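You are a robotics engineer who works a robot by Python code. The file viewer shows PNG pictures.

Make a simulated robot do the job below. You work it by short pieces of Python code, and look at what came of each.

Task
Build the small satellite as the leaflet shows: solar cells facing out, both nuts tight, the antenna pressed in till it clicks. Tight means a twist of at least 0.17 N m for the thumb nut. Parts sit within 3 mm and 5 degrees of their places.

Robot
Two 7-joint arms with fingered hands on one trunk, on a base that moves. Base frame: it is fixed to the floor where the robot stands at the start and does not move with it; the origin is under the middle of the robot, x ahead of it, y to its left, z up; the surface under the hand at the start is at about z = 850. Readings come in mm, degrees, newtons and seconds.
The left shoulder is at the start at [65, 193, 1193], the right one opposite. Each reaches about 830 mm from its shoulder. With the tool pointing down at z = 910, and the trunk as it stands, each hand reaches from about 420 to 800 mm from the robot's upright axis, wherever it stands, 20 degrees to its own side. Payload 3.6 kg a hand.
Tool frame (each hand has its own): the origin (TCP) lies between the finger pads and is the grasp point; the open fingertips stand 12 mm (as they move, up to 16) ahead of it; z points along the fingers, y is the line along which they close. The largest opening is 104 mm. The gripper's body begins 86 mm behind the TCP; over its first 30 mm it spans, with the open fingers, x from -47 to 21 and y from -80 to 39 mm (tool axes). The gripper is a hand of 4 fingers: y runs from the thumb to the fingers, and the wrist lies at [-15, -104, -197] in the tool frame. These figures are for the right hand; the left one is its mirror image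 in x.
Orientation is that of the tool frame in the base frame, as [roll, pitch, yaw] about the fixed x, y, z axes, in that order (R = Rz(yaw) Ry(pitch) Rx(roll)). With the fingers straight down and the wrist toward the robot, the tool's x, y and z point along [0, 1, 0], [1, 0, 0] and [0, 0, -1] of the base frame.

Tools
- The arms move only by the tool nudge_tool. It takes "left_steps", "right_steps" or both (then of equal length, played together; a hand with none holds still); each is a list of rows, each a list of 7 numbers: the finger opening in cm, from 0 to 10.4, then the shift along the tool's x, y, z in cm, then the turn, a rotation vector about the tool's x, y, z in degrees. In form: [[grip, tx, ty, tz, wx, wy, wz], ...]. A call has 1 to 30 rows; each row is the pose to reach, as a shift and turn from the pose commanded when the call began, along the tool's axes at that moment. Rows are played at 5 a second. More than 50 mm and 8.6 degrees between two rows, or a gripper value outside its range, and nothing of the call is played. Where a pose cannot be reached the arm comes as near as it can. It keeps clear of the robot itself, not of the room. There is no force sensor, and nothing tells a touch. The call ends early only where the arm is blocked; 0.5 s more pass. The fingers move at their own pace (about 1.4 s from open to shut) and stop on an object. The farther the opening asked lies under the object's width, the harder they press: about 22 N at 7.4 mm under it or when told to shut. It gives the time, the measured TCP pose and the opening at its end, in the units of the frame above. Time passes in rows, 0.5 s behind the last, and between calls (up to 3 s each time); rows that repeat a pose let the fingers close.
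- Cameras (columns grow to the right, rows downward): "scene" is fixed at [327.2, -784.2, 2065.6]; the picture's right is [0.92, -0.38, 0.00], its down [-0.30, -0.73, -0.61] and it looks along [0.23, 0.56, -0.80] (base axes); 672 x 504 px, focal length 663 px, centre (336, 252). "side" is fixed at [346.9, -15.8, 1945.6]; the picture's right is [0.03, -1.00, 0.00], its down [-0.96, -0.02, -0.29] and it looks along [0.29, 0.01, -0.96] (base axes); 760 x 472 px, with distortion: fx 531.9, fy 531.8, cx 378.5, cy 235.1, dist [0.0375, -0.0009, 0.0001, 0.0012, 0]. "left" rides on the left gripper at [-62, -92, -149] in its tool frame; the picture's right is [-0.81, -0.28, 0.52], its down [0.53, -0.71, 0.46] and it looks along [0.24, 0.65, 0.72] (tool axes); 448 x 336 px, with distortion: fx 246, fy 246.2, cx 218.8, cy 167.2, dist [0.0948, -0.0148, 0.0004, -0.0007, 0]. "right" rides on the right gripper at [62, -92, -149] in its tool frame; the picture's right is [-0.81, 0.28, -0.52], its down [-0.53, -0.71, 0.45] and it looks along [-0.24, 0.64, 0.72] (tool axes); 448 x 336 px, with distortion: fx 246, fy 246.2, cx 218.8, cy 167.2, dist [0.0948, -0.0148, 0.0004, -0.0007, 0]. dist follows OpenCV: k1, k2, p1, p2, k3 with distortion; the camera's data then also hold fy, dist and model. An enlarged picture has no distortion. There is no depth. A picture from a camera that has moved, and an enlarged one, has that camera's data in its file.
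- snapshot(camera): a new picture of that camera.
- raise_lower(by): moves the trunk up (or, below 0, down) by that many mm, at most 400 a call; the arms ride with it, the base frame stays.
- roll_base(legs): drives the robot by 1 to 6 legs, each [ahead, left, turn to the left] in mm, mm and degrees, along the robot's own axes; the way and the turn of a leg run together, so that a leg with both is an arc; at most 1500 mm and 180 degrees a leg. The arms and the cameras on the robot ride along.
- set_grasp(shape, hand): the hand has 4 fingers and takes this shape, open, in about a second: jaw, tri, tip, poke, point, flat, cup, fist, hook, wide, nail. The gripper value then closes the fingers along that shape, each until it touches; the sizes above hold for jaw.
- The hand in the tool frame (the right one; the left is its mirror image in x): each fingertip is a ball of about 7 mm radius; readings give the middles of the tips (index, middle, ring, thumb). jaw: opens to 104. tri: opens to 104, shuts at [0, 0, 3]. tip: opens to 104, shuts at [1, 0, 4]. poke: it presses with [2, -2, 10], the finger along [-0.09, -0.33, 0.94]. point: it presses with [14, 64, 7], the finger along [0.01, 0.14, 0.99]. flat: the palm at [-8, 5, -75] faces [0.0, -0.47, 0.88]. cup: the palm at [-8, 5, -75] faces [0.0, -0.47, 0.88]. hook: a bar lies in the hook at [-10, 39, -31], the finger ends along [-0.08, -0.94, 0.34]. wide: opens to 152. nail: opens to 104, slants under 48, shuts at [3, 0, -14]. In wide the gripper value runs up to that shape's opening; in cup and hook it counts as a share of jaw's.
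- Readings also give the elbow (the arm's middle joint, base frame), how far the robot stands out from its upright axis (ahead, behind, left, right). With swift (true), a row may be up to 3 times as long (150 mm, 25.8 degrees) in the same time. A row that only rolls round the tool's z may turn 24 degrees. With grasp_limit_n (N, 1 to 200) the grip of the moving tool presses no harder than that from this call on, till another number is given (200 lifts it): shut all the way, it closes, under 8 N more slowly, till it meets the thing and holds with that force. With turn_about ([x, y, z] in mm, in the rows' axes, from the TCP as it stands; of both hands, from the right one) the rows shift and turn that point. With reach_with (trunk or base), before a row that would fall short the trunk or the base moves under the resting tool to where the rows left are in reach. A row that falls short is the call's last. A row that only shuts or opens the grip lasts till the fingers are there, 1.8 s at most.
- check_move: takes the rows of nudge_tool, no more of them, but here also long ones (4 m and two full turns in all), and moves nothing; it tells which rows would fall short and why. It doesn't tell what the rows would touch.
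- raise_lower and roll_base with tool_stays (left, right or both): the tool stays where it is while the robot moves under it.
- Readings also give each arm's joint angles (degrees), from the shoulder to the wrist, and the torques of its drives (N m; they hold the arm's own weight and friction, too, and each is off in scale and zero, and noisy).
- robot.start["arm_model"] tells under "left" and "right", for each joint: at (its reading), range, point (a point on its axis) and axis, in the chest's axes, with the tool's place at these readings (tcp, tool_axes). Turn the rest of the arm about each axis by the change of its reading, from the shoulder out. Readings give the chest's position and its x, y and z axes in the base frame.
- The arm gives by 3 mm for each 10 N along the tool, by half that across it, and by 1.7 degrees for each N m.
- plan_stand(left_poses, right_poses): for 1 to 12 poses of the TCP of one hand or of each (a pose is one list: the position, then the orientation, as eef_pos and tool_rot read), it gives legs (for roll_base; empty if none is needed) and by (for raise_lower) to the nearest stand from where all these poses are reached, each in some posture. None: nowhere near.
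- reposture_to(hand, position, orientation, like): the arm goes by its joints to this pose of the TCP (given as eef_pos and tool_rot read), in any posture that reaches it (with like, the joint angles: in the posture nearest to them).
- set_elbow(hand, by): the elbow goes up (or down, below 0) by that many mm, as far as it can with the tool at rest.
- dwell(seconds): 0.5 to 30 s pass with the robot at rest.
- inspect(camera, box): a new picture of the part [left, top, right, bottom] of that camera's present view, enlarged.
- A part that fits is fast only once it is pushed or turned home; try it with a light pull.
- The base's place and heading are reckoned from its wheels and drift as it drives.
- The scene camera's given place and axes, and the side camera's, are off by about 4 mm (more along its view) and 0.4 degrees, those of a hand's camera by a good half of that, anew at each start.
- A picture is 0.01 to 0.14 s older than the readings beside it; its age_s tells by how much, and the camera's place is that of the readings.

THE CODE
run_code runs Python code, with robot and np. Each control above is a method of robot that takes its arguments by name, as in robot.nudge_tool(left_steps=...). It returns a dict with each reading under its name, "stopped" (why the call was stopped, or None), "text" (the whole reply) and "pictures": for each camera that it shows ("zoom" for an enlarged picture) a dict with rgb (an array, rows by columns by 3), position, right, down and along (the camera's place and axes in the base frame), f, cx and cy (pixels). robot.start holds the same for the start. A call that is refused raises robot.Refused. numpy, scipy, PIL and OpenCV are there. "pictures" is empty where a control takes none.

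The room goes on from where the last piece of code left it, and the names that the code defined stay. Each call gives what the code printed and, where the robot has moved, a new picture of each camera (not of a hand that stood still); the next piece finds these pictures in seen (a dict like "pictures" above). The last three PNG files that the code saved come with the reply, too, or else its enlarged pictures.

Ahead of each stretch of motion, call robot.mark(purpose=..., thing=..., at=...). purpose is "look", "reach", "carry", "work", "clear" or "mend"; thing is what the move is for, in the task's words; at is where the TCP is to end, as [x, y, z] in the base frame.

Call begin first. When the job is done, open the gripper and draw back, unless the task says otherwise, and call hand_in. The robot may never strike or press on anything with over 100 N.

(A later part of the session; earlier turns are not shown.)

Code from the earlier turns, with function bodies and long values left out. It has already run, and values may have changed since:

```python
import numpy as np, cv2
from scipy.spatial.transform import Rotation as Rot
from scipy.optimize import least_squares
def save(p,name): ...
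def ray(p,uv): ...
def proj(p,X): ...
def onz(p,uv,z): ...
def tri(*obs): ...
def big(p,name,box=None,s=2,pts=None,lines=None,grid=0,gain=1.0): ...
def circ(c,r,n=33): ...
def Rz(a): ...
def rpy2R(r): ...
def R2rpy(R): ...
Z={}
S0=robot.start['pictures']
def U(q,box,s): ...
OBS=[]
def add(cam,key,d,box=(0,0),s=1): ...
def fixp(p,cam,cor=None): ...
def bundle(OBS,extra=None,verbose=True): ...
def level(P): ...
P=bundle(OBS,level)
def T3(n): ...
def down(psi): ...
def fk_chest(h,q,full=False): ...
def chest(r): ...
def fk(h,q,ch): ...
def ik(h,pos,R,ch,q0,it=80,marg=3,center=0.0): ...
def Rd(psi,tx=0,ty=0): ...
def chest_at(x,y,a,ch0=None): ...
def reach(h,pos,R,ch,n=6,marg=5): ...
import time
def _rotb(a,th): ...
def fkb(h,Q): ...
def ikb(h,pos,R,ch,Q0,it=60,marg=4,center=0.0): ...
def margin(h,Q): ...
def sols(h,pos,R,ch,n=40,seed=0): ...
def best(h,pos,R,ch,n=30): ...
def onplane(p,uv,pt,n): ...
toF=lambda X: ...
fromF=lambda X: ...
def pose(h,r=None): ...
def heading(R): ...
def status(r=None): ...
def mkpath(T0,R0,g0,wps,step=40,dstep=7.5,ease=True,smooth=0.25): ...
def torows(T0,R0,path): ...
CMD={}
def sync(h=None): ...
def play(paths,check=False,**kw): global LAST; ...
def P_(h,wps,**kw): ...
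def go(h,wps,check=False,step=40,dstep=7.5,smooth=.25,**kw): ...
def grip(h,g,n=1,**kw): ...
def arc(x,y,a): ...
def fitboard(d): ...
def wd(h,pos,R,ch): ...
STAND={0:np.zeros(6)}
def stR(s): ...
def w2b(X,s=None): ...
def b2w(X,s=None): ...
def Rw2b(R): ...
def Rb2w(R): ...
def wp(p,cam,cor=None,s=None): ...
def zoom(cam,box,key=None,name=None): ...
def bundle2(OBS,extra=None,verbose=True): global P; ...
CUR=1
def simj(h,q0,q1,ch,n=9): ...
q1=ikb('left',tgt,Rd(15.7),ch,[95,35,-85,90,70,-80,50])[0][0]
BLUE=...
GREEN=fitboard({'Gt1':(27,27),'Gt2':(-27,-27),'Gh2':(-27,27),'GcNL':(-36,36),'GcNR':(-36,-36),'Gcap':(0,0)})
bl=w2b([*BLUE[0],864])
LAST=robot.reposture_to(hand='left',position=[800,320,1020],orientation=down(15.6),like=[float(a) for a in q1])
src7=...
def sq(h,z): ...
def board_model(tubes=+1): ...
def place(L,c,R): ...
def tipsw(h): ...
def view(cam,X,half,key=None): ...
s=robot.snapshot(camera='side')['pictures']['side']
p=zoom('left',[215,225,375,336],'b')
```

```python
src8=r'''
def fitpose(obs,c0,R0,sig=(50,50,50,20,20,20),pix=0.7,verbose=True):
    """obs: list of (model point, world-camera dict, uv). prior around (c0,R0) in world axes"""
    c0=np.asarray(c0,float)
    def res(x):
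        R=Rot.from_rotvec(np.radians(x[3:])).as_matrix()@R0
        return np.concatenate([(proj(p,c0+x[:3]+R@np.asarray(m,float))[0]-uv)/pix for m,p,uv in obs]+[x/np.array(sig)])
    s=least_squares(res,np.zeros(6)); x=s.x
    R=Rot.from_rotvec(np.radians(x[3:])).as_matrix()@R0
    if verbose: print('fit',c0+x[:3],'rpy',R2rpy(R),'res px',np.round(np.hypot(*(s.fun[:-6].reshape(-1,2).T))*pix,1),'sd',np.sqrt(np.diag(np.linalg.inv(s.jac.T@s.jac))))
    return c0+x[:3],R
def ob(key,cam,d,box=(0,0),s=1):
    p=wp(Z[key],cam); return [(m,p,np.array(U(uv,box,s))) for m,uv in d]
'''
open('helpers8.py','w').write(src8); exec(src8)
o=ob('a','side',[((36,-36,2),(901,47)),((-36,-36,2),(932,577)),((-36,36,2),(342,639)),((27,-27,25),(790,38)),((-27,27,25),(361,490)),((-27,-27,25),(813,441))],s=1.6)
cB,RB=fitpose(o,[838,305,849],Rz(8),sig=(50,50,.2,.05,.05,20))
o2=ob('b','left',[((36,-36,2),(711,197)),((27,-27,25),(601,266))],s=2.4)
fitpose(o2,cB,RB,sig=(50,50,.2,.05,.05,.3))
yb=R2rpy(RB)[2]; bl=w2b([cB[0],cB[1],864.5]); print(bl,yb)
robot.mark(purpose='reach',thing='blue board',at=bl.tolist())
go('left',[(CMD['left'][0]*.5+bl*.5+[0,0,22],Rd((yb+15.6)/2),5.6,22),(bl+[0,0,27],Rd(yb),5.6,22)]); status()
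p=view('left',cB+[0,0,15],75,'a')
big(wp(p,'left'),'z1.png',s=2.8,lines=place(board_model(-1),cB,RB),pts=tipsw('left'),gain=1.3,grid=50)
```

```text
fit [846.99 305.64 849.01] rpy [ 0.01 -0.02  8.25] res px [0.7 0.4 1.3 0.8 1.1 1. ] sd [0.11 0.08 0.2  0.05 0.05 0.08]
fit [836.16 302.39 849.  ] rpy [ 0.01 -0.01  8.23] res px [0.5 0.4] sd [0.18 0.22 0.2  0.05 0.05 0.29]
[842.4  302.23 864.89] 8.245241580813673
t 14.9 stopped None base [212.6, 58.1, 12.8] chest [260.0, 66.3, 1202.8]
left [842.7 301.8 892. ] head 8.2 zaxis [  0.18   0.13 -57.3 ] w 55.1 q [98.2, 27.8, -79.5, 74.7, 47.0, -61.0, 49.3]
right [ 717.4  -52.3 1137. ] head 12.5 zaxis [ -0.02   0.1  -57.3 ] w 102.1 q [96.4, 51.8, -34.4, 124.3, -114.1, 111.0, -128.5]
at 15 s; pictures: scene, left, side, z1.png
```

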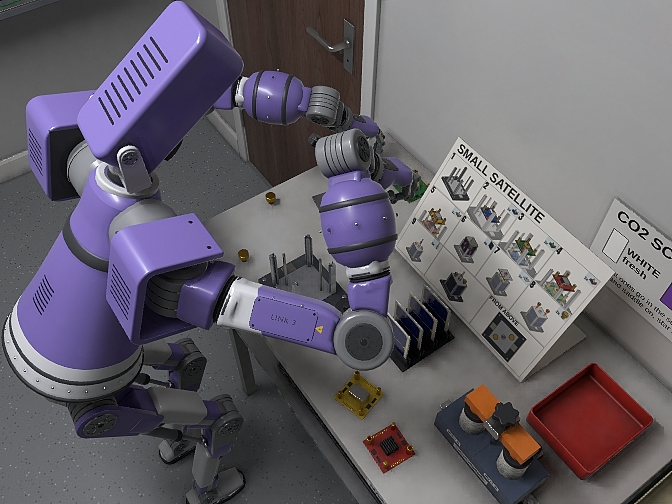

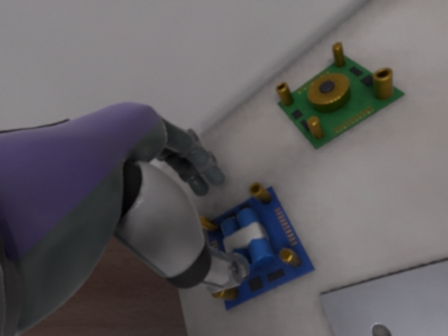

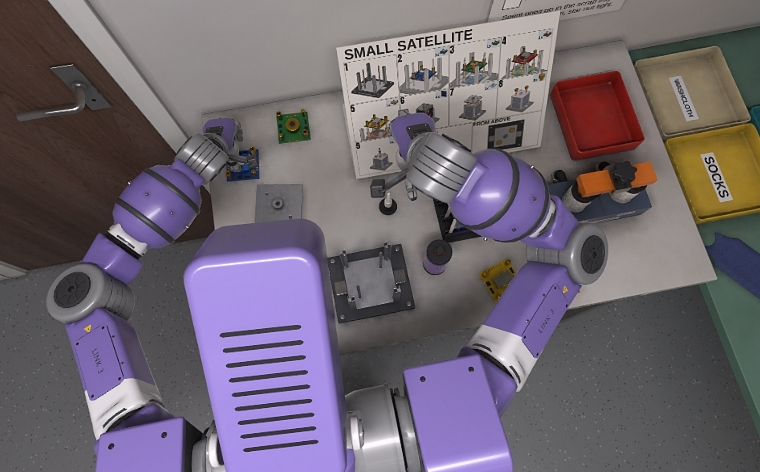

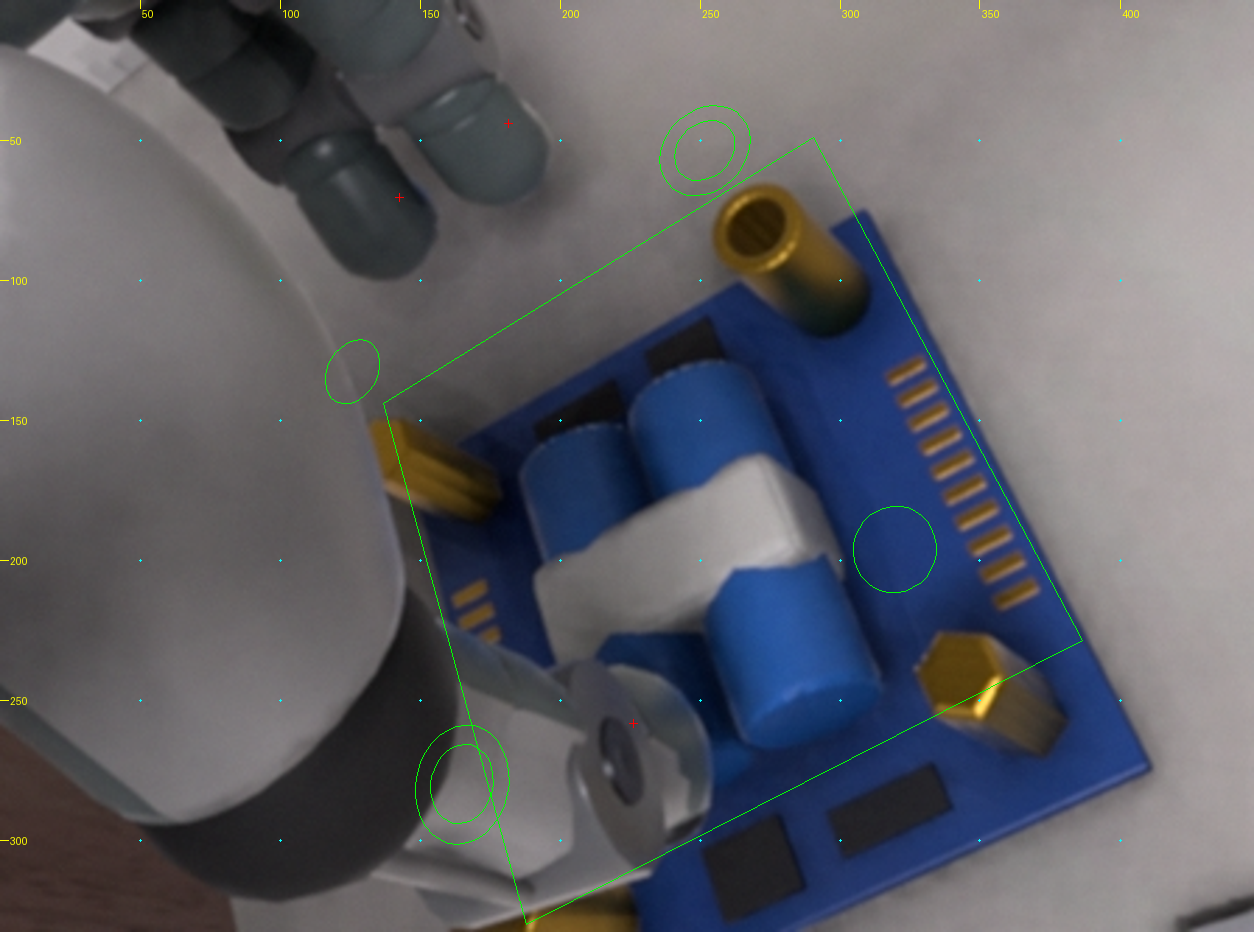

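```python
o2=ob('a','left',[((36,-36,2),(864,211)),((-36,-36,2),(1152,767)),((27,-27,25),(758,228)),((-27,-27,25),(959,673))],s=2.8)
cB,RB=fitpose(o2,cB,RB,sig=(50,50,3,.05,.05,20))
p=view('side',cB+[0,0,10],75,'b')
big(wp(p,'side'),'z1.png',s=1.6,lines=place(board_model(-1),cB,RB),pts=tipsw('left'),gain=1.3,grid=50)
print(LAST['left_fingertips'])
```

```text
fit [834.28 302.83 849.12] rpy [ 0.02 -0.02  7.13] res px [0.9 0.4 0.9 0.2] sd [0.27 0.17 0.61 0.05 0.05 0.2 ]
[[-9.2, 35.7, 4.2], [7.5, 35.3, 4.1], [24.8, -6.5, -55.2], [0.2, -35.9, 2.9]]
at 15 s; pictures: z1.png
```

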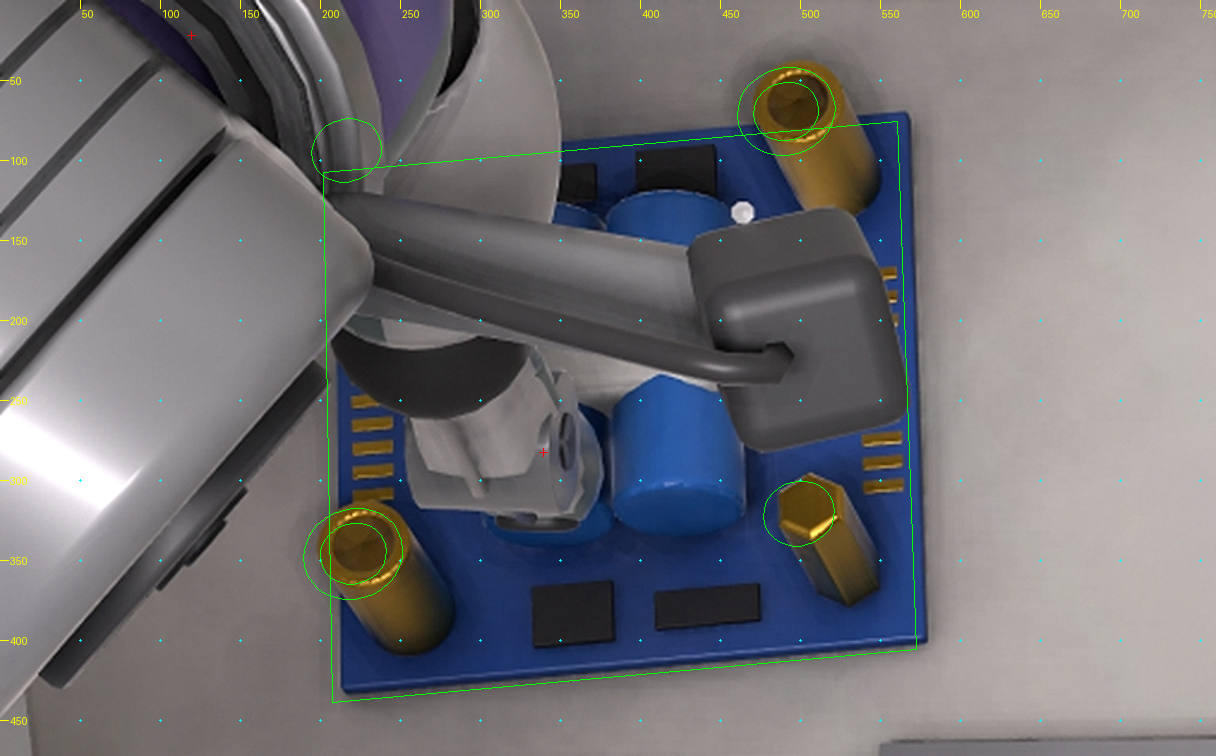

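```python
yb=7.1; bl=w2b([835.0,302.3,864.8])
robot.mark(purpose='reach',thing='blue board',at=bl.tolist())
go('left',[(bl+[1,0,16],Rd(yb),5.6,12),(bl,Rd(yb),5.6,10)]); status()
grip('left',3.0,n=2,grasp_limit_n=12); status(); print(LAST['left_fingertips'])
p=view('left',cB+[0,0,15],70,'a')
big(wp(p,'left'),'z1.png',s=2.8,lines=place(board_model(-1),cB,RB),pts=tipsw('left'),gain=1.3,grid=50)
```

```text
t 16.1 stopped None base [212.6, 58.1, 12.8] chest [260.0, 66.4, 1202.8]
left [831.  299.  865.9] head 7.4 zaxis [  0.21  -0.07 -57.3 ] w 55.1 q [95.1, 28.7, -80.0, 76.3, 44.5, -58.9, 50.5]
right [ 717.3  -52.1 1137. ] head 12.5 zaxis [  0.08   0.12 -57.3 ] w 102.1 q [96.4, 51.8, -34.4, 124.3, -114.1, 111.0, -128.5]
t 17.4 stopped None base [212.6, 58.1, 12.8] chest [260.0, 66.4, 1202.8]
left [831.1 299.2 865.9] head 7.4 zaxis [  0.21  -0.07 -57.3 ] w 36.7 q [95.1, 28.7, -80.0, 76.4, 44.4, -58.9, 50.5]
right [ 717.4  -52.1 1137. ] head 12.5 zaxis [  0.08   0.12 -57.3 ] w 102.1 q [96.4, 51.8, -34.4, 124.3, -114.1, 111.0, -128.5]
[[-8.0, 25.2, 4.2], [9.1, 25.3, 3.1], [24.7, -7.0, -62.5], [-0.1, -24.6, 2.4]]
at 17 s; pictures: scene, left, side, z1.png
```

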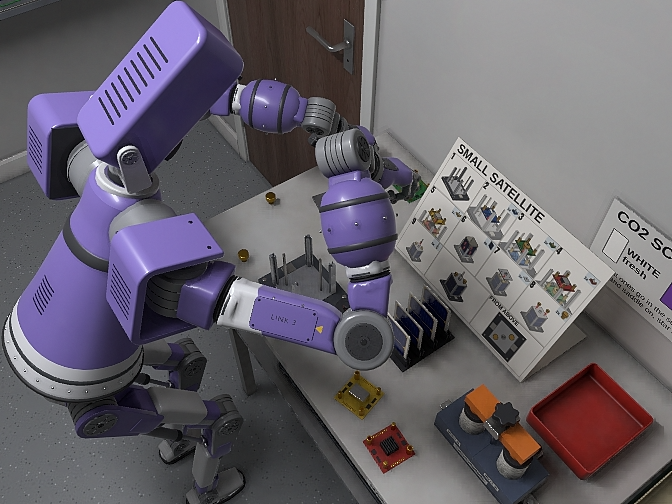

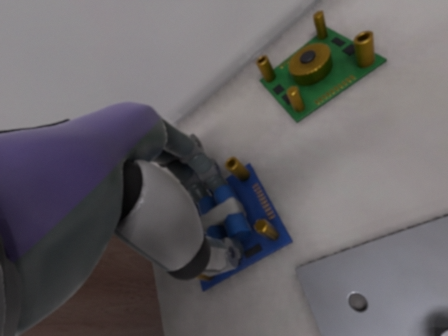

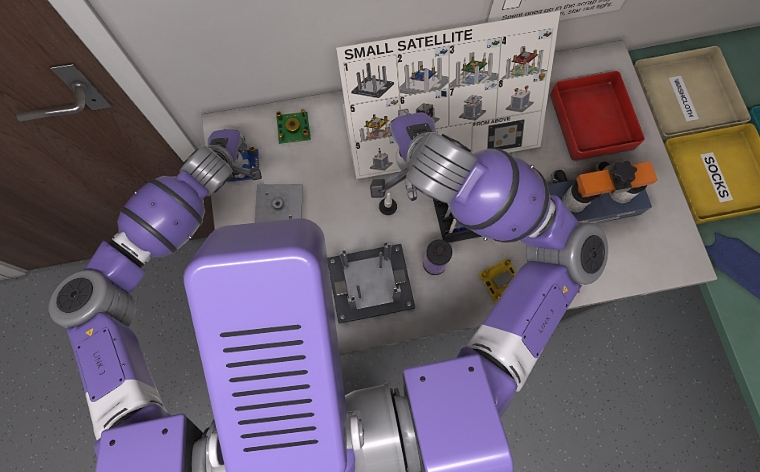

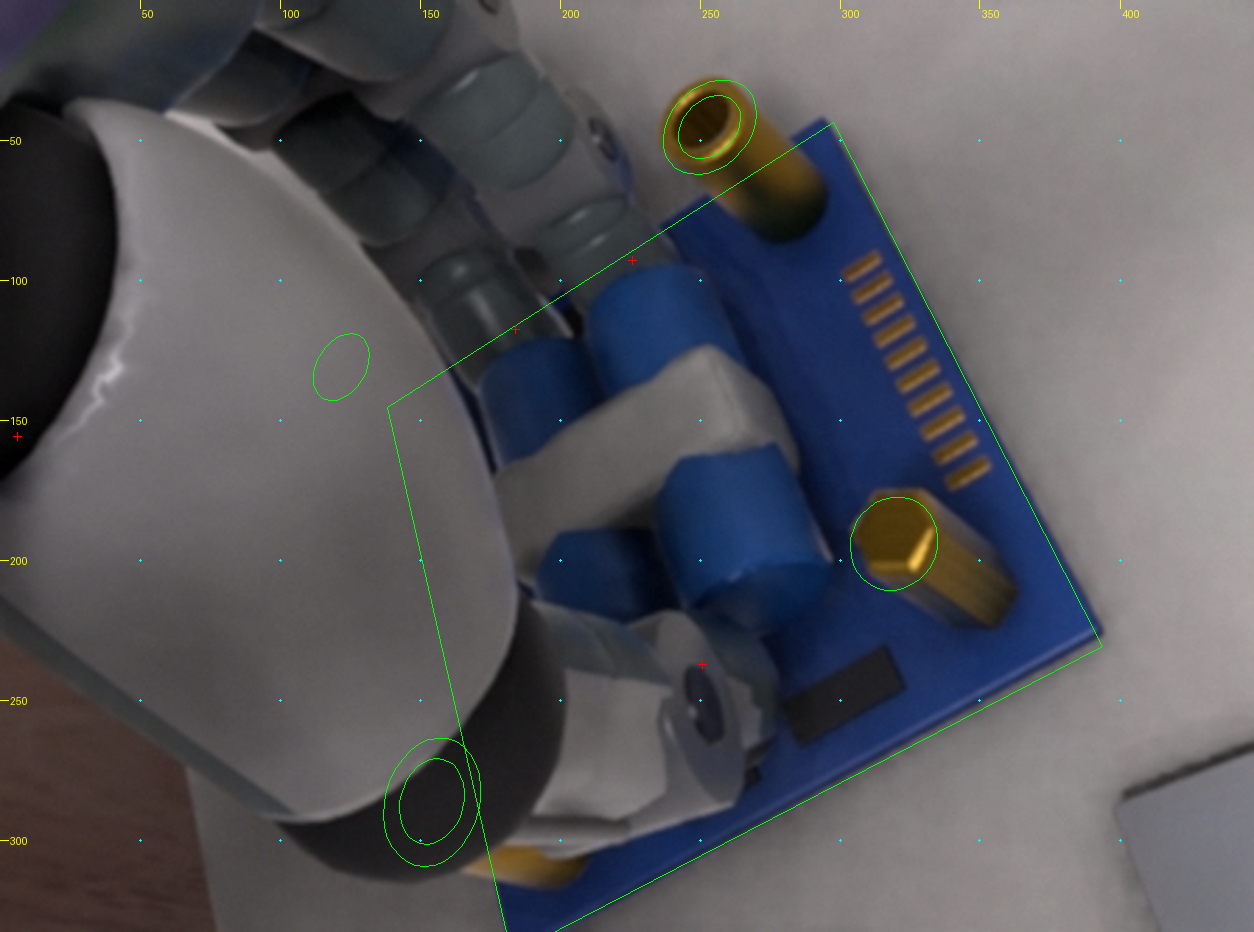

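```python
gr=w2b([*GREEN[0],864.3]); yg=GREEN[1]-0.1; print(gr,yg)
T0=CMD['left'][0]
pl=P_('left',[(T0+[0,0,35],Rd(7.1),3.0,20),([730,360,1020],Rd(12.7),3.0)])
pr=P_('right',[([790,130,1070],Rd(yg),6.0),(gr+[-25,-5,85],Rd(yg),4.6),(gr+[0,0,30],Rd(yg),4.6,20)])
print(len(pl),len(pr))
pr=[(*CMD['right'],10.4)]*2+pr
play({'left':pl,'right':pr+[(gr,Rd(yg),4.6)]},check=True)
```

```text
[928.27 191.86 864.67] 9.531878445086283
7 14
17 rows: every row is in reach
left fingertips at the last pose, as now bent (base frame): [[756.0, 358.0, 1016.0], [752.0, 374.0, 1017.0], [718.0, 383.0, 1082.0], [706.0, 354.0, 1017.0]]
right fingertips at the last pose, as now bent (base frame): [[984.0, 210.0, 861.0], [988.0, 192.0, 860.0], [926.0, 165.0, 919.0], [869.0, 181.0, 862.0]]
at 17 s; pictures: scene, side
```

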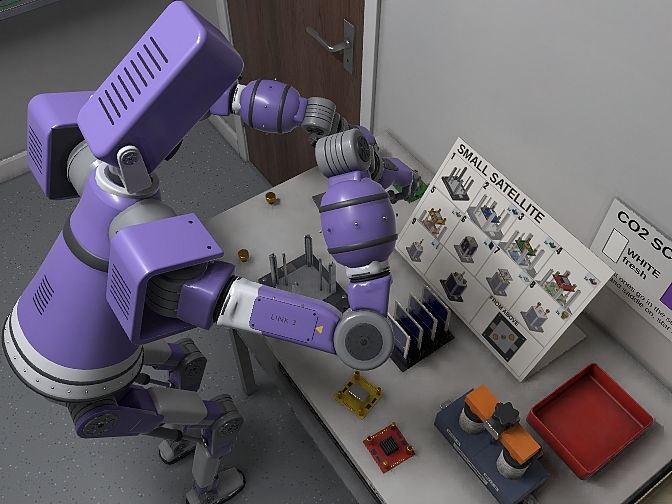

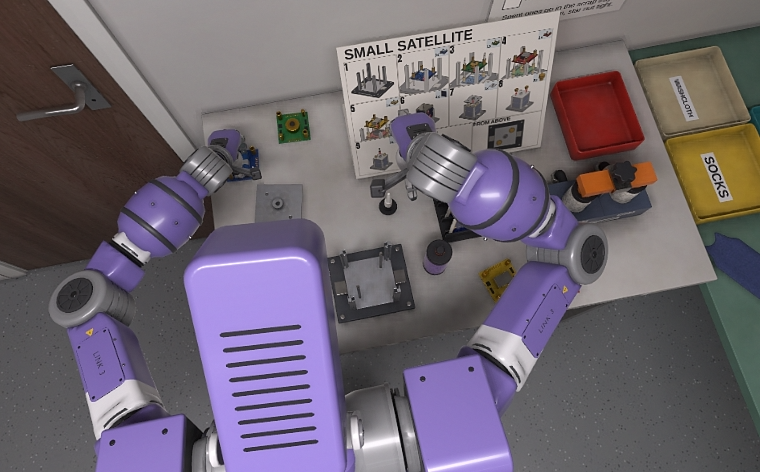

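```python
def simpath(h,path,every=2,center=0,q=None,ch=None,show=True):
    ch=ch or chest(LAST); q=np.array(LAST[h+'_joint angles']) if q is None else q; out=[]
    for i,(T,R,g) in enumerate(path):
        Q,en=ikb(h,T,R,ch,q,it=20,marg=1,center=center); q=Q[0]; pts=fk(h,q,ch)[2]; out.append((q,en[0],pts[3]))
        if show and (i%every==0 or i==len(path)-1): print(i,T.round(),'h%.0f'%heading(R),'q',q.round(),'err %.1f'%en[0],'elbow',pts[3].round())
    return out
o=simpath('right',pr+[(gr,Rd(yg),4.6)],3)
if min(e[2][2] for e in o)>1060:
    robot.mark(purpose='reach',thing='green board',at=gr.tolist())
    play({'left':pl,'right':pr}); status(); print(LAST['right_elbow'],LAST['right_fingertips'])
    cG=np.array([*GREEN[0],849]); RG=Rz(GREEN[1])
    p=view('right',cG+[0,0,15],75,'a')
    big(wp(p,'right'),'z1.png',s=2.8,lines=place(board_model(1),cG,RG),pts=tipsw('right'),gain=1.3,grid=50)
```

```text
0 [ 717.  -52. 1137.] h12 q [  96.   52.  -34.  125. -114.  111. -128.] err 0.0 elbow [ 567. -304. 1146.]
3 [ 738.    1. 1118.] h12 q [  98.   43.  -42.  120. -122.  111. -125.] err 0.0 elbow [ 593. -260. 1138.]
6 [ 779.  102. 1080.] h10 q [ 100.   27.  -53.  104. -135.  106. -122.] err 0.0 elbow [ 621. -173. 1129.]
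9 [ 845.  158. 1011.] h10 q [  98.   17.  -59.   82. -143.   90. -127.] err 0.0 elbow [ 622. -119. 1113.]
12 [908. 187. 938.] h10 q [  98.    6.  -62.   53. -146.   72. -134.] err 0.0 elbow [ 615.  -59. 1108.]
15 [928. 192. 895.] h10 q [  97.   -0.  -62.   36. -146.   61. -139.] err 0.0 elbow [ 606.  -25. 1107.]
16 [928. 192. 865.] h10 q [  96.   -3.  -63.   30. -147.   56. -139.] err 0.0 elbow [ 599.  -14. 1099.]
t 21.1 stopped None base [212.6, 58.1, 12.8] chest [259.1, 66.6, 1204.0]
left [ 729.   360.9 1018.9] head 12.5 zaxis [  0.39   0.09 -57.3 ] w 35.8 q [105.8, 51.0, -73.0, 108.0, 56.1, -79.2, 55.9]
right [927.5 191.4 892.9] head 9.8 zaxis [ -0.03  -0.41 -57.3 ] w 45.4 q [100.5, 0.7, -74.2, 35.8, -136.5, 57.9, -135.7]
[609.3, -27.7, 1119.3] [[8.2, 29.4, 3.9], [-7.9, 29.7, 4.0], [-24.8, -7.0, -55.2], [0.3, -31.9, 3.3]]
at 21 s; pictures: scene, right, left, side, z1.png
```

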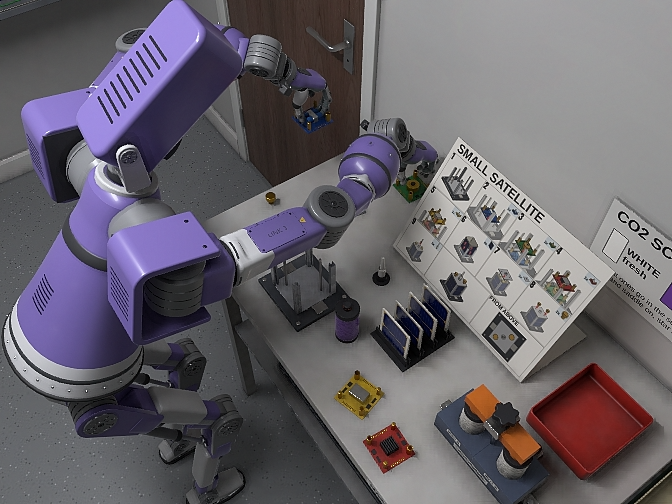

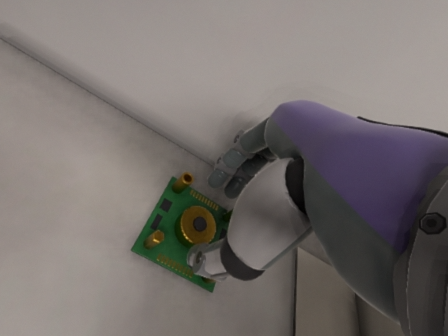

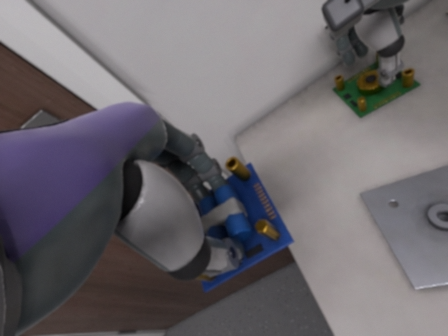

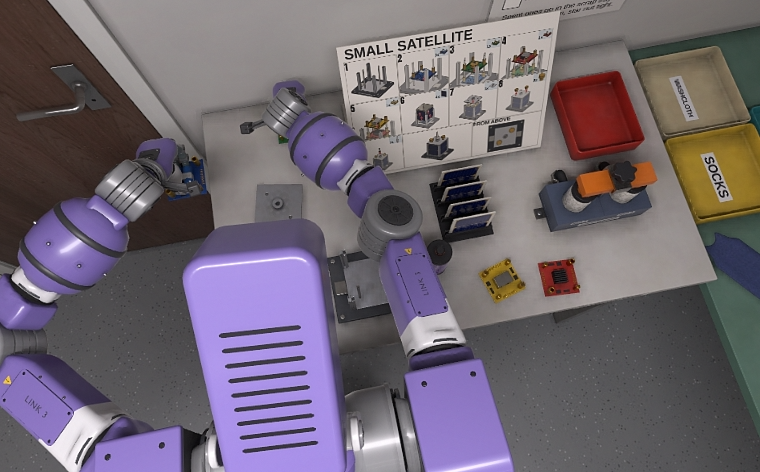

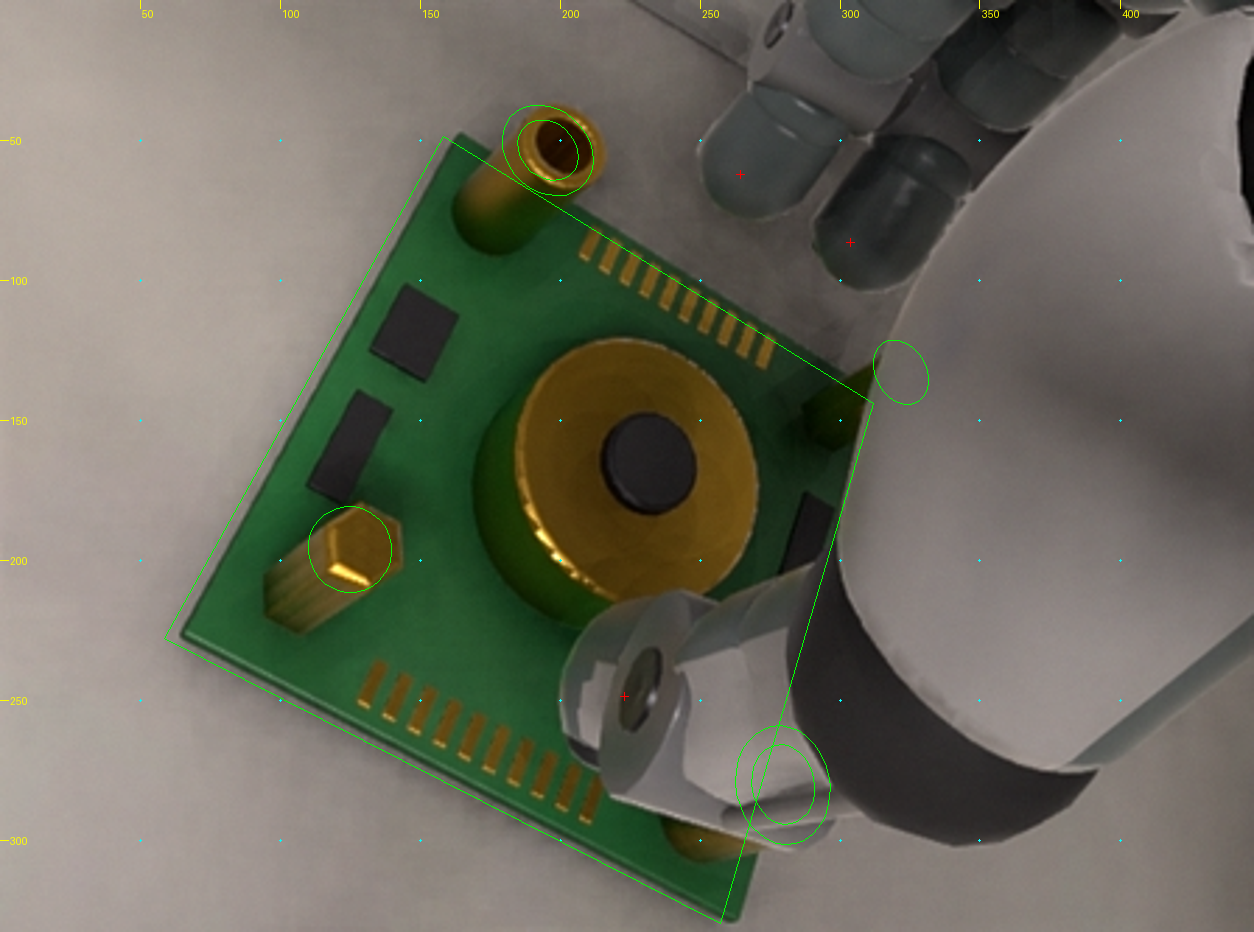

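```python
add('right','a',{'Gt1':(561,147),'Gh2':(365,542),'Gcap':(648,461),'GcNL':(181,634),'GcFL':(459,131),'GcNR':(738,921)},(0,0),2.8)
bundle2(OBS,level)
o=ob('a','right',[((27,27,25),(561,147)),((-27,27,25),(365,542)),((0,0,19),(648,461)),((-36,36,2),(181,634)),((36,36,2),(459,131)),((-36,-36,2),(738,921))],s=2.8)
cG,RG=fitpose(o,cG,RG,sig=(50,50,3,.3,.3,20)); print(w2b(cG),P['Gcap'])
```

```text
cost 53.962889585267476 456
{'side': array([ 0.97,  0.26, -1.82, -0.01, -0.02,  0.07]), 'scene': array([-4.69, -1.32,  2.21,  0.25,  0.03, -0.19]), 'left': array([ 0.  , -0.18,  1.45,  0.16,  0.13,  0.44]), 'right': array([ 0.7 ,  0.21,  0.27,  0.  , -0.01, -0.02])}
{0: array([0., 0., 0., 0., 0., 0.]), 1: array([-5.04, -2.14,  0.41,  0.01, -0.02, -0.1 ])}
fit [933.76 193.4  850.36] rpy [-0.3  -0.11  9.32] res px [0.7 0.5 0.8 0.3 1.1 0.7] sd [0.24 0.14 0.45 0.22 0.23 0.15]
[929.07 190.68 850.88] [933.59 193.65 869.41]
at 21 s; pictures: none, as the robot has not moved
```

```python
gr=w2b(cG)+[0,0,14.8]; yg=9.3
off=CMD['right'][0]-pose('right')[0]; print(off)
robot.mark(purpose='reach',thing='green board',at=gr.tolist())
go('right',[(gr+[0,0,15]+off*.5,Rd(yg),4.6,12),(gr+off*.5,Rd(yg),4.6,10)]); status()
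grip('right',2.0,n=2,grasp_limit_n=12); status(); print(LAST['right_fingertips'])
p=view('right',cG+[0,0,15],70,'a')
big(wp(p,'right'),'z1.png',s=2.8,lines=place(board_model(1),cG,RG),pts=tipsw('right'),gain=1.3,grid=50)
```

```text
[0.77 0.46 1.77]
t 22.4 stopped None base [212.6, 58.1, 12.8] chest [259.1, 66.6, 1204.0]
left [ 729.   361.  1018.8] head 12.5 zaxis [  0.39   0.09 -57.3 ] w 35.8 q [105.8, 51.0, -73.0, 108.0, 56.1, -79.2, 55.9]
right [929.3 190.4 865.9] head 9.2 zaxis [ -0.05  -0.31 -57.3 ] w 45.4 q [98.8, -2.0, -74.8, 29.2, -136.7, 53.3, -136.7]
t 23.7 stopped None base [212.6, 58.1, 12.8] chest [259.2, 66.6, 1204.0]
left [ 729.   360.9 1018.8] head 12.5 zaxis [  0.39   0.09 -57.3 ] w 35.7 q [105.8, 51.0, -73.0, 108.0, 56.1, -79.2, 55.9]
right [929.5 190.4 865.7] head 9.2 zaxis [  0.05  -0.3  -57.3 ] w 29.1 q [98.8, -2.0, -74.9, 29.2, -136.7, 53.3, -136.7]
[[8.3, 20.8, 4.4], [-10.0, 19.6, 2.5], [-24.7, -6.7, -62.0], [0.2, -19.1, 2.2]]
at 24 s; pictures: scene, right, side, z1.png
```

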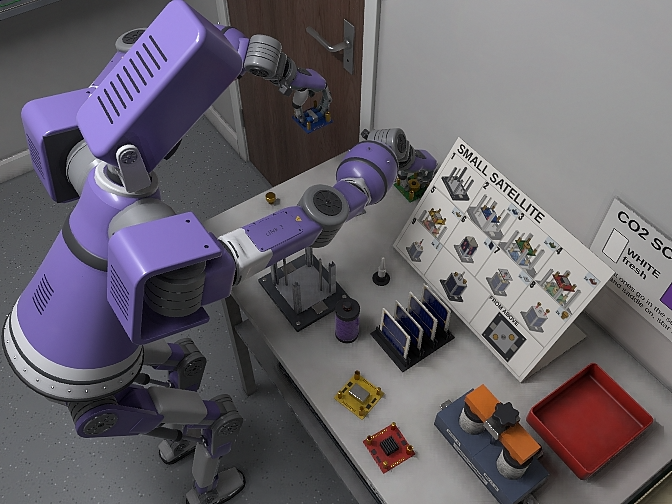

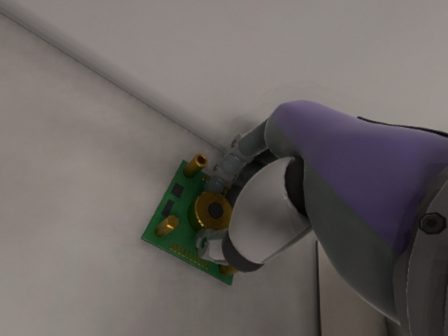

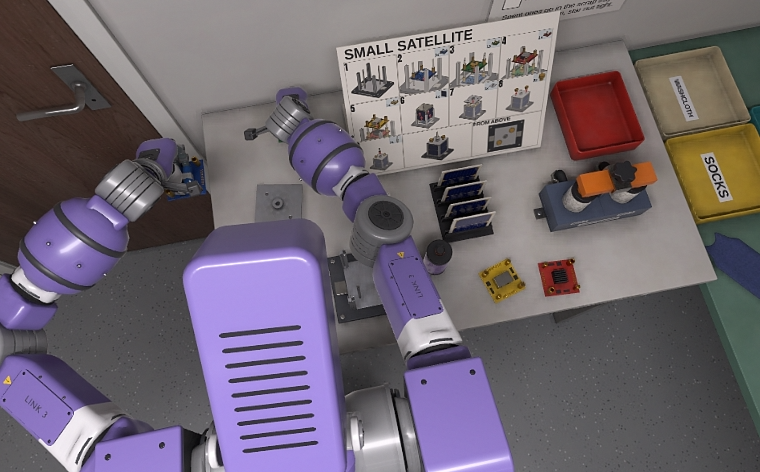

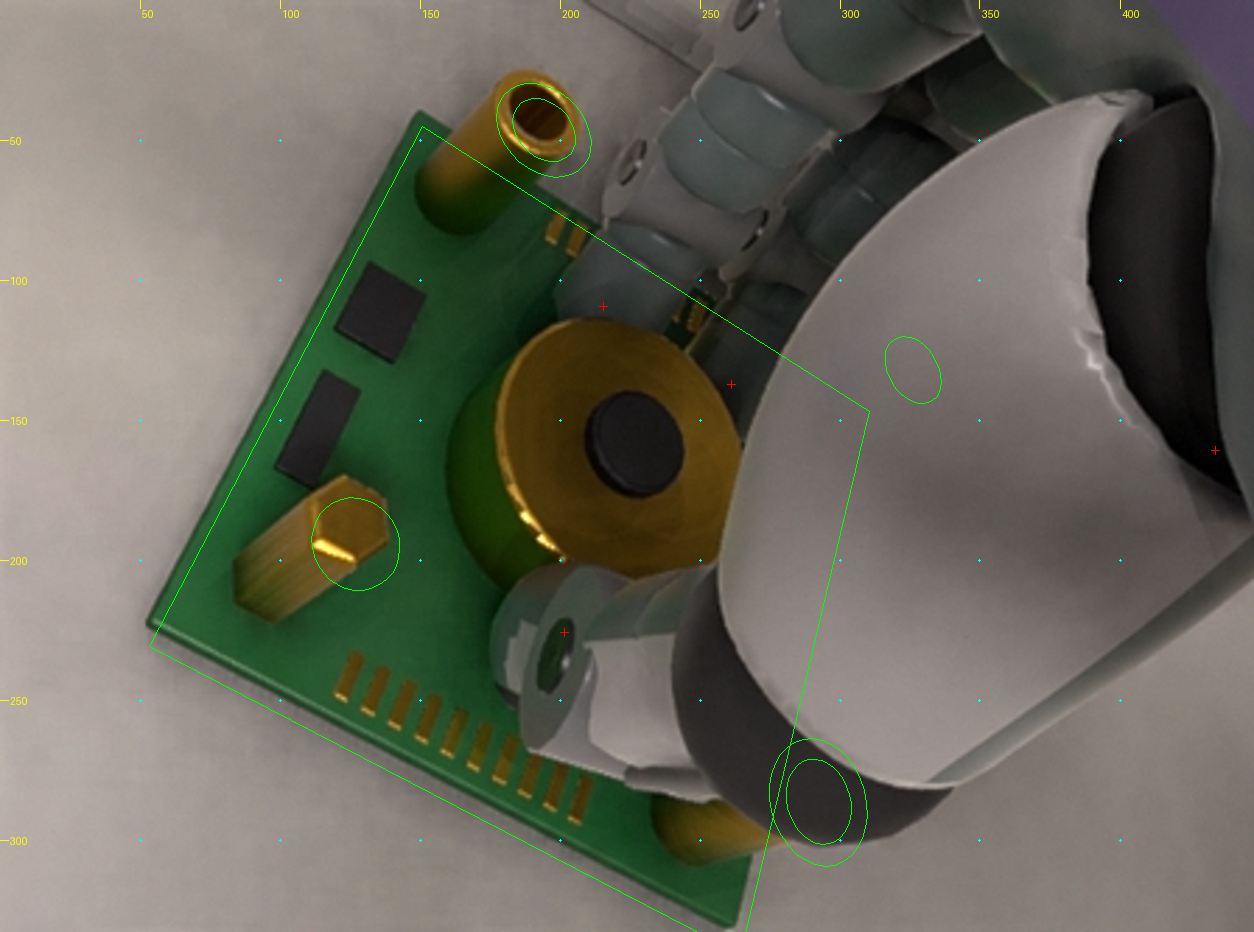

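```python
POS={'L':[('blue',[574,7,1000],13),('blueLo',[574,7,900],13),('lid',[742,214,865],2),('lidP',[574,7,1000],-77),('N1',[592,285,872],0),('N2',[478,141,872],0),('A+',[606,-13,995],45),('A-',[606,-13,995],-105),('B+',[541,27,995],45),('B-',[541,27,995],-105)],
'R':[('fr',[574,7,1000],103),('red',[597,-386,865],99),('yel',[587,-267,865],28),('p4',[795,-174,945],13),('p4h',[795,-174,1000],13),('near',[530,-3,1060],13),('left',[564,52,1060],-77),('leftLo',[564,52,960],-77),('far',[619,17,1060],193),('farLo',[619,17,960],193),('ant',[746,-25,900],13)]}
t=time.time()
for st in [(70,-40,13),(100,-40,13),(100,0,13),(100,-40,22),(70,0,22),(110,-60,5)]:
    c=chest_at(*st); print(st,{n:best('left' if h=='L' else 'right',p,Rd(s),c,20) for h in POS for n,p,s in POS[h]})
print(time.time()-t)
```

```text
(70, -40, 13) {'blue': 34, 'blueLo': 33, 'lid': 41, 'lidP': 39, 'N1': 46, 'N2': 14, 'A+': 18, 'A-': 27, 'B+': 22, 'B-': 43, 'fr': 38, 'red': 35, 'yel': 28, 'p4': 61, 'p4h': 54, 'near': 15, 'left': 7, 'leftLo': 12, 'far': -1, 'farLo': -1, 'ant': 55}
(100, -40, 13) {'blue': 32, 'blueLo': 32, 'lid': 48, 'lidP': 39, 'N1': 38, 'N2': 8, 'A+': 19, 'A-': 33, 'B+': 21, 'B-': 47, 'fr': 36, 'red': 38, 'yel': 22, 'p4': 59, 'p4h': 51, 'near': 10, 'left': 9, 'leftLo': 13, 'far': 1, 'farLo': 5, 'ant': 53}
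(100, 0, 13) {'blue': 28, 'blueLo': 26, 'lid': 44, 'lidP': 39, 'N1': 35, 'N2': 9, 'A+': 13, 'A-': 27, 'B+': 20, 'B-': 42, 'fr': 36, 'red': 33, 'yel': 25, 'p4': 56, 'p4h': 49, 'near': 5, 'left': 10, 'leftLo': 14, 'far': 1, 'farLo': 7, 'ant': 53}
(100, -40, 22) {'blue': 26, 'blueLo': 26, 'lid': 31, 'lidP': 32, 'N1': 46, 'N2': 14, 'A+': 9, 'A-': 17, 'B+': 19, 'B-': 34, 'fr': 34, 'red': 48, 'yel': 18, 'p4': 54, 'p4h': 53, 'near': 3, 'left': 7, 'leftLo': 13, 'far': 2, 'farLo': 10, 'ant': 48}
(70, 0, 22) {'blue': 18, 'blueLo': 18, 'lid': 18, 'lidP': 24, 'N1': 51, 'N2': 21, 'A+': -1, 'A-': -1, 'B+': 11, 'B-': 24, 'fr': 37, 'red': 33, 'yel': 28, 'p4': 62, 'p4h': 51, 'near': 4, 'left': 9, 'leftLo': 12, 'far': 1, 'farLo': 7, 'ant': 53}
(110, -60, 5) {'blue': 21, 'blueLo': 24, 'lid': 61, 'lidP': 38, 'N1': 32, 'N2': 1, 'A+': 21, 'A-': 47, 'B+': 19, 'B-': 42, 'fr': 37, 'red': 39, 'yel': 23, 'p4': 58, 'p4h': 53, 'near': 17, 'left': 6, 'leftLo': 8, 'far': -1, 'farLo': -1, 'ant': 44}
16.876853227615356
at 24 s; pictures: none, as the robot has not moved
```

```python
T0=CMD['right'][0]
pr=P_('right',[(T0+[-3,0,45],Rd(9.3),2.0,20),([830,150,1010],Rd(15),2.0),([730,-110,1090],Rd(60),2.0)])
o=simpath('right',pr,3,center=3)
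c2=chest_at(90,-40,10)
d=np.array(LAST['robot x, y, heading']); X=Rz(10-d[2])@(np.array([730,-110,1090.])-[d[0],d[1],0])+[90,-40,0]; print(X)
p2=mkpath(X,Rd(57),2,[([574,7,1010],Rd(103),2),([574,7,905],Rd(103),2)])
o2=simpath('right',p2,3,center=3,q=o[-1][0],ch=c2)
for nm,pos,s in [('fr',[574,7,1000],103),('p1',[694,-196,945],13),('near',[530,-3,1060],13),('left',[564,52,1060],-77),('red',[597,-386,865],99),('yel',[587,-267,865],28)]:
    Q=sols('right',pos,Rd(s),c2,40); print(nm); print(np.round(Q[::max(1,len(Q)//6)]))
```

```text
0 [929. 191. 877.] h9 q [ 101.   -0.  -82.   32. -131.   54. -134.] err 0.0 elbow [ 607.  -22. 1121.]
3 [898. 179. 941.] h11 q [ 111.   13.  -93.   60. -123.   62. -122.] err 0.0 elbow [ 629.  -89. 1168.]
6 [ 828.  136. 1010.] h17 q [ 121.   29.  -95.   90. -119.   69. -116.] err 0.0 elbow [ 625. -177. 1218.]
9 [ 787.   39. 1044.] h34 q [ 123.   51.  -91.  107. -107.   63. -140.] err 0.0 elbow [ 579. -289. 1223.]
12 [ 749.  -61. 1075.] h52 q [ 118.   70.  -78.  114.  -90.   66. -171.] err 8.8 elbow [ 511. -365. 1207.]
14 [ 730. -110. 1090.] h60 q [ 117.   77.  -73.  120.  -90.   71. -171.] err 39.3 elbow [ 479. -386. 1206.]
[ 598.57 -233.17 1090.  ]
0 [ 596. -212. 1083.] h61 q [ 121.   75.  -78.  120.  -90.   69. -171.] err 41.8 elbow [ 344. -489. 1208.]
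3 [ 585.  -99. 1045.] h83 q [ 160.   56. -134.  126.  -94.   35. -171.] err 53.3 elbow [ 379. -436. 1310.]
6 [575.  -0. 997.] h103 q [ 158.   28. -146.  120.  -99.    6. -171.] err 59.6 elbow [ 433. -310. 1362.]
9 [574.   7. 905.] h103 q [ 143.   25. -146.  111.  -82.    2. -171.] err 45.2 elbow [ 472. -288. 1301.]
fr
[[102.  37. -69.  96. 102. -73. -38.]
 [ 96.  35. -61.  96.  97. -79. -37.]
 [ 95.  35. -59.  96.  96. -80. -37.]
 [112.  39. -84.  96. -69.  65. 140.]
 [100.  37. -67.  96. -79.  75. 143.]
 [-50. 142.  72.  96. 128. -51. -49.]
 [-41. 146.  58.  96. -39.  45. 123.]
 [-41. 146.  58.  96. -39.  45. 123.]]
p1
[[  74.   54.  -43.  105.   48.  -75.   35.]
 [  89.   60.  -64.  105.   54.  -67.   43.]
 [ 106.   62.  -87.  105. -123.   59. -132.]
 [  62.   40.  -21.  105.   38.  -87.   23.]
 [ -35.  127.   40.  105.   64.  -38.   64.]
 [ 146.  -22.  140.  105.  -63.  -44. -101.]
 [ 146.  -22.  140.  105.  117.   44.   79.]]
near
[[ 129.   36.  -89.  130.   66.  -91.   91.]
 [ 129.   36.  -90.  130.   66.  -90.   91.]
 [ 130.   36.  -91.  130.   67.  -89.   92.]
 [ 132.   36.  -93.  130. -113.   87.  -88.]
 [ 133.   36.  -93.  130. -113.   87.  -88.]
 [ -36.  146.   75.  130. -109.   78.  -84.]
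 [ -36.  146.   75.  130.   71.  -78.   96.]
 [ -36.  146.   75.  130.   71.  -78.   96.]
 [ -36.  146.   75.  130.   71.  -78.   96.]]
left
[[ 150.   -8. -124.   77.  -61.  100.  -26.]
 [ 144.   -4. -116.   77.  111. -107.  157.]
 [ 144.   -4. -116.   77.  111. -107.  157.]
 [ 144.   -4. -116.   77.  111. -107.  157.]
 [ 144.   -4. -116.   77.  111. -107.  157.]
 [ 144.   -4. -115.   77.  -70.  107.  -23.]
 [ 144.   -4. -115.   77.  -70.  107.  -23.]
 [ 144.   -4. -115.   77.  -70.  107.  -23.]
 [ 144.   -4. -115.   77.  -70.  107.  -23.]
 [ 144.   -4. -115.   77.  -70.  107.  -23.]]
red
[[  95.   72.  -87.   67.  -52.   78.   76.]
 [  69.   68.  -46.   67.  -68.   88.   81.]
 [  64.   66.  -38.   67.  108.  -90.  -98.]
 [ -42.  121.   19.   67.  -12.   66.   56.]
 [ 118.   14.  121.   67.   83.   98.   13.]
 [ -55.  112.   47.   67.  148.  -71. -113.]
 [ -41.  141.  -15.   67. -152.  -70. -147.]
 [ 118.   13.  120.   67.  -96.  -99. -167.]]
yel
[[ -20.  121.    3.  118.   20.  -15.   89.]
 [  24.   61.   -4.  118.   55.  -62.   10.]
 [  23.   53.    1.  118.   53.  -69.    4.]
 [ -19.  123.    2.  118.   12.  -15.   98.]
 [  57.   81.  -52.  118. -123.   41. -153.]
 [  31.   20.   20.  118. -142.   94.  159.]
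 [ 122.  -21.  122.  118.  -47.  -81. -128.]]
at 24 s; pictures: none, as the robot has not moved
```

```python
T0=CMD['right'][0]
robot.mark(purpose='carry',thing='green board',at=[750,-110,1100])
go('right',[(T0+[-2,0,40],Rd(9.3),2.0,20),([830,150,1010],Rd(10),2.0),([750,-110,1100],Rd(12),2.0)]); status()
if not LAST['stopped']:
    robot.mark(purpose='carry',thing='blue board',at=[574,7,1010])
    leg=arc(85,-40,10); print(leg)
    LAST=robot.roll_base(legs=[leg]); status(); sync()
    STAND[2]=STAND[1].copy(); CUR=2
```

```text
t 27.0 stopped None base [212.6, 58.1, 12.8] chest [259.2, 67.9, 1201.6]
left [ 729.   361.1 1018.6] head 12.5 zaxis [  0.29   0.06 -57.3 ] w 35.8 q [106.1, 51.1, -72.8, 108.1, 56.3, -79.4, 55.9]
right [ 750.5 -110.9 1100.3] head 11.9 zaxis [  0.04  -0.2  -57.3 ] w 26.0 q [103.8, 70.3, -54.4, 120.3, -109.1, 87.9, -134.1]
[-144.48716422405872, -70.95058556346014, -2.8000000000000007]
t 28.8 stopped None base [88.1, -40.1, 9.8] chest [134.9, -31.1, 1201.4]
left [ 617.6  238.7 1019.5] head 9.8 zaxis [  0.2    0.03 -57.3 ] w 35.8 q [106.1, 51.0, -72.8, 108.1, 56.3, -79.5, 55.9]
right [ 616.5 -232.6 1100.3] head 9.1 zaxis [ -0.08  -0.11 -57.3 ] w 25.9 q [103.8, 70.3, -54.4, 120.4, -109.2, 88.0, -134.1]
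at 29 s; pictures: scene, right, left, side
```

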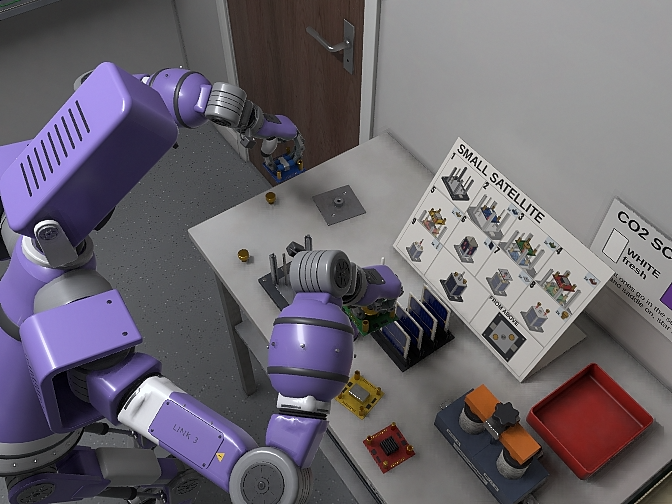

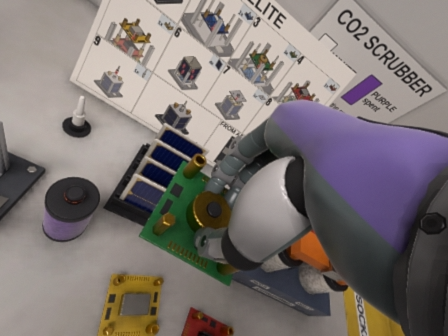

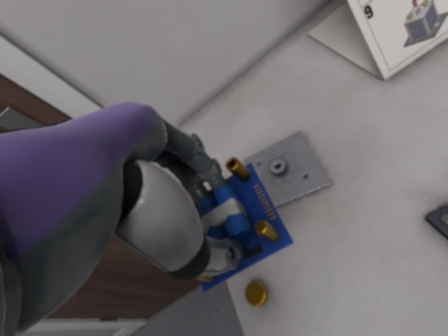

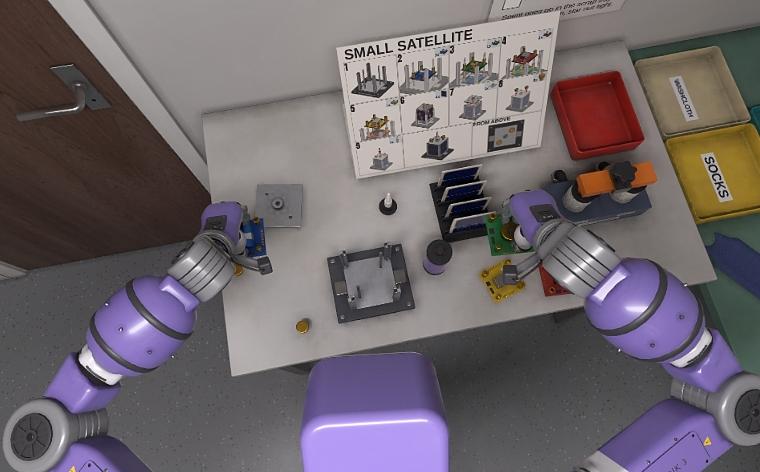

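```python
stat=np.array([P[k] for k in P if k[0] not in 'BG'])
zoom('left',[215,120,365,320],'a'); big(wp(Z['a'],'left'),'z1.png',box=(100,0,350,333),s=3.4,pts=stat,gain=1.3,grid=50)
zoom('right',[0,90,200,336],'b'); big(wp(Z['b'],'right'),'z2.png',box=(60,0,400,333),s=3.4,pts=stat,gain=1.3,grid=50)
T,R=pose('left'); view('scene',b2w(T)+[0,0,-5],70,'c'); big(wp(Z['c'],'scene'),'z3.png',s=1.8,gain=1.5,grid=50,pts=tipsw('left'))
```

```text
at 29 s; pictures: z1.png, z2.png, z3.png
```

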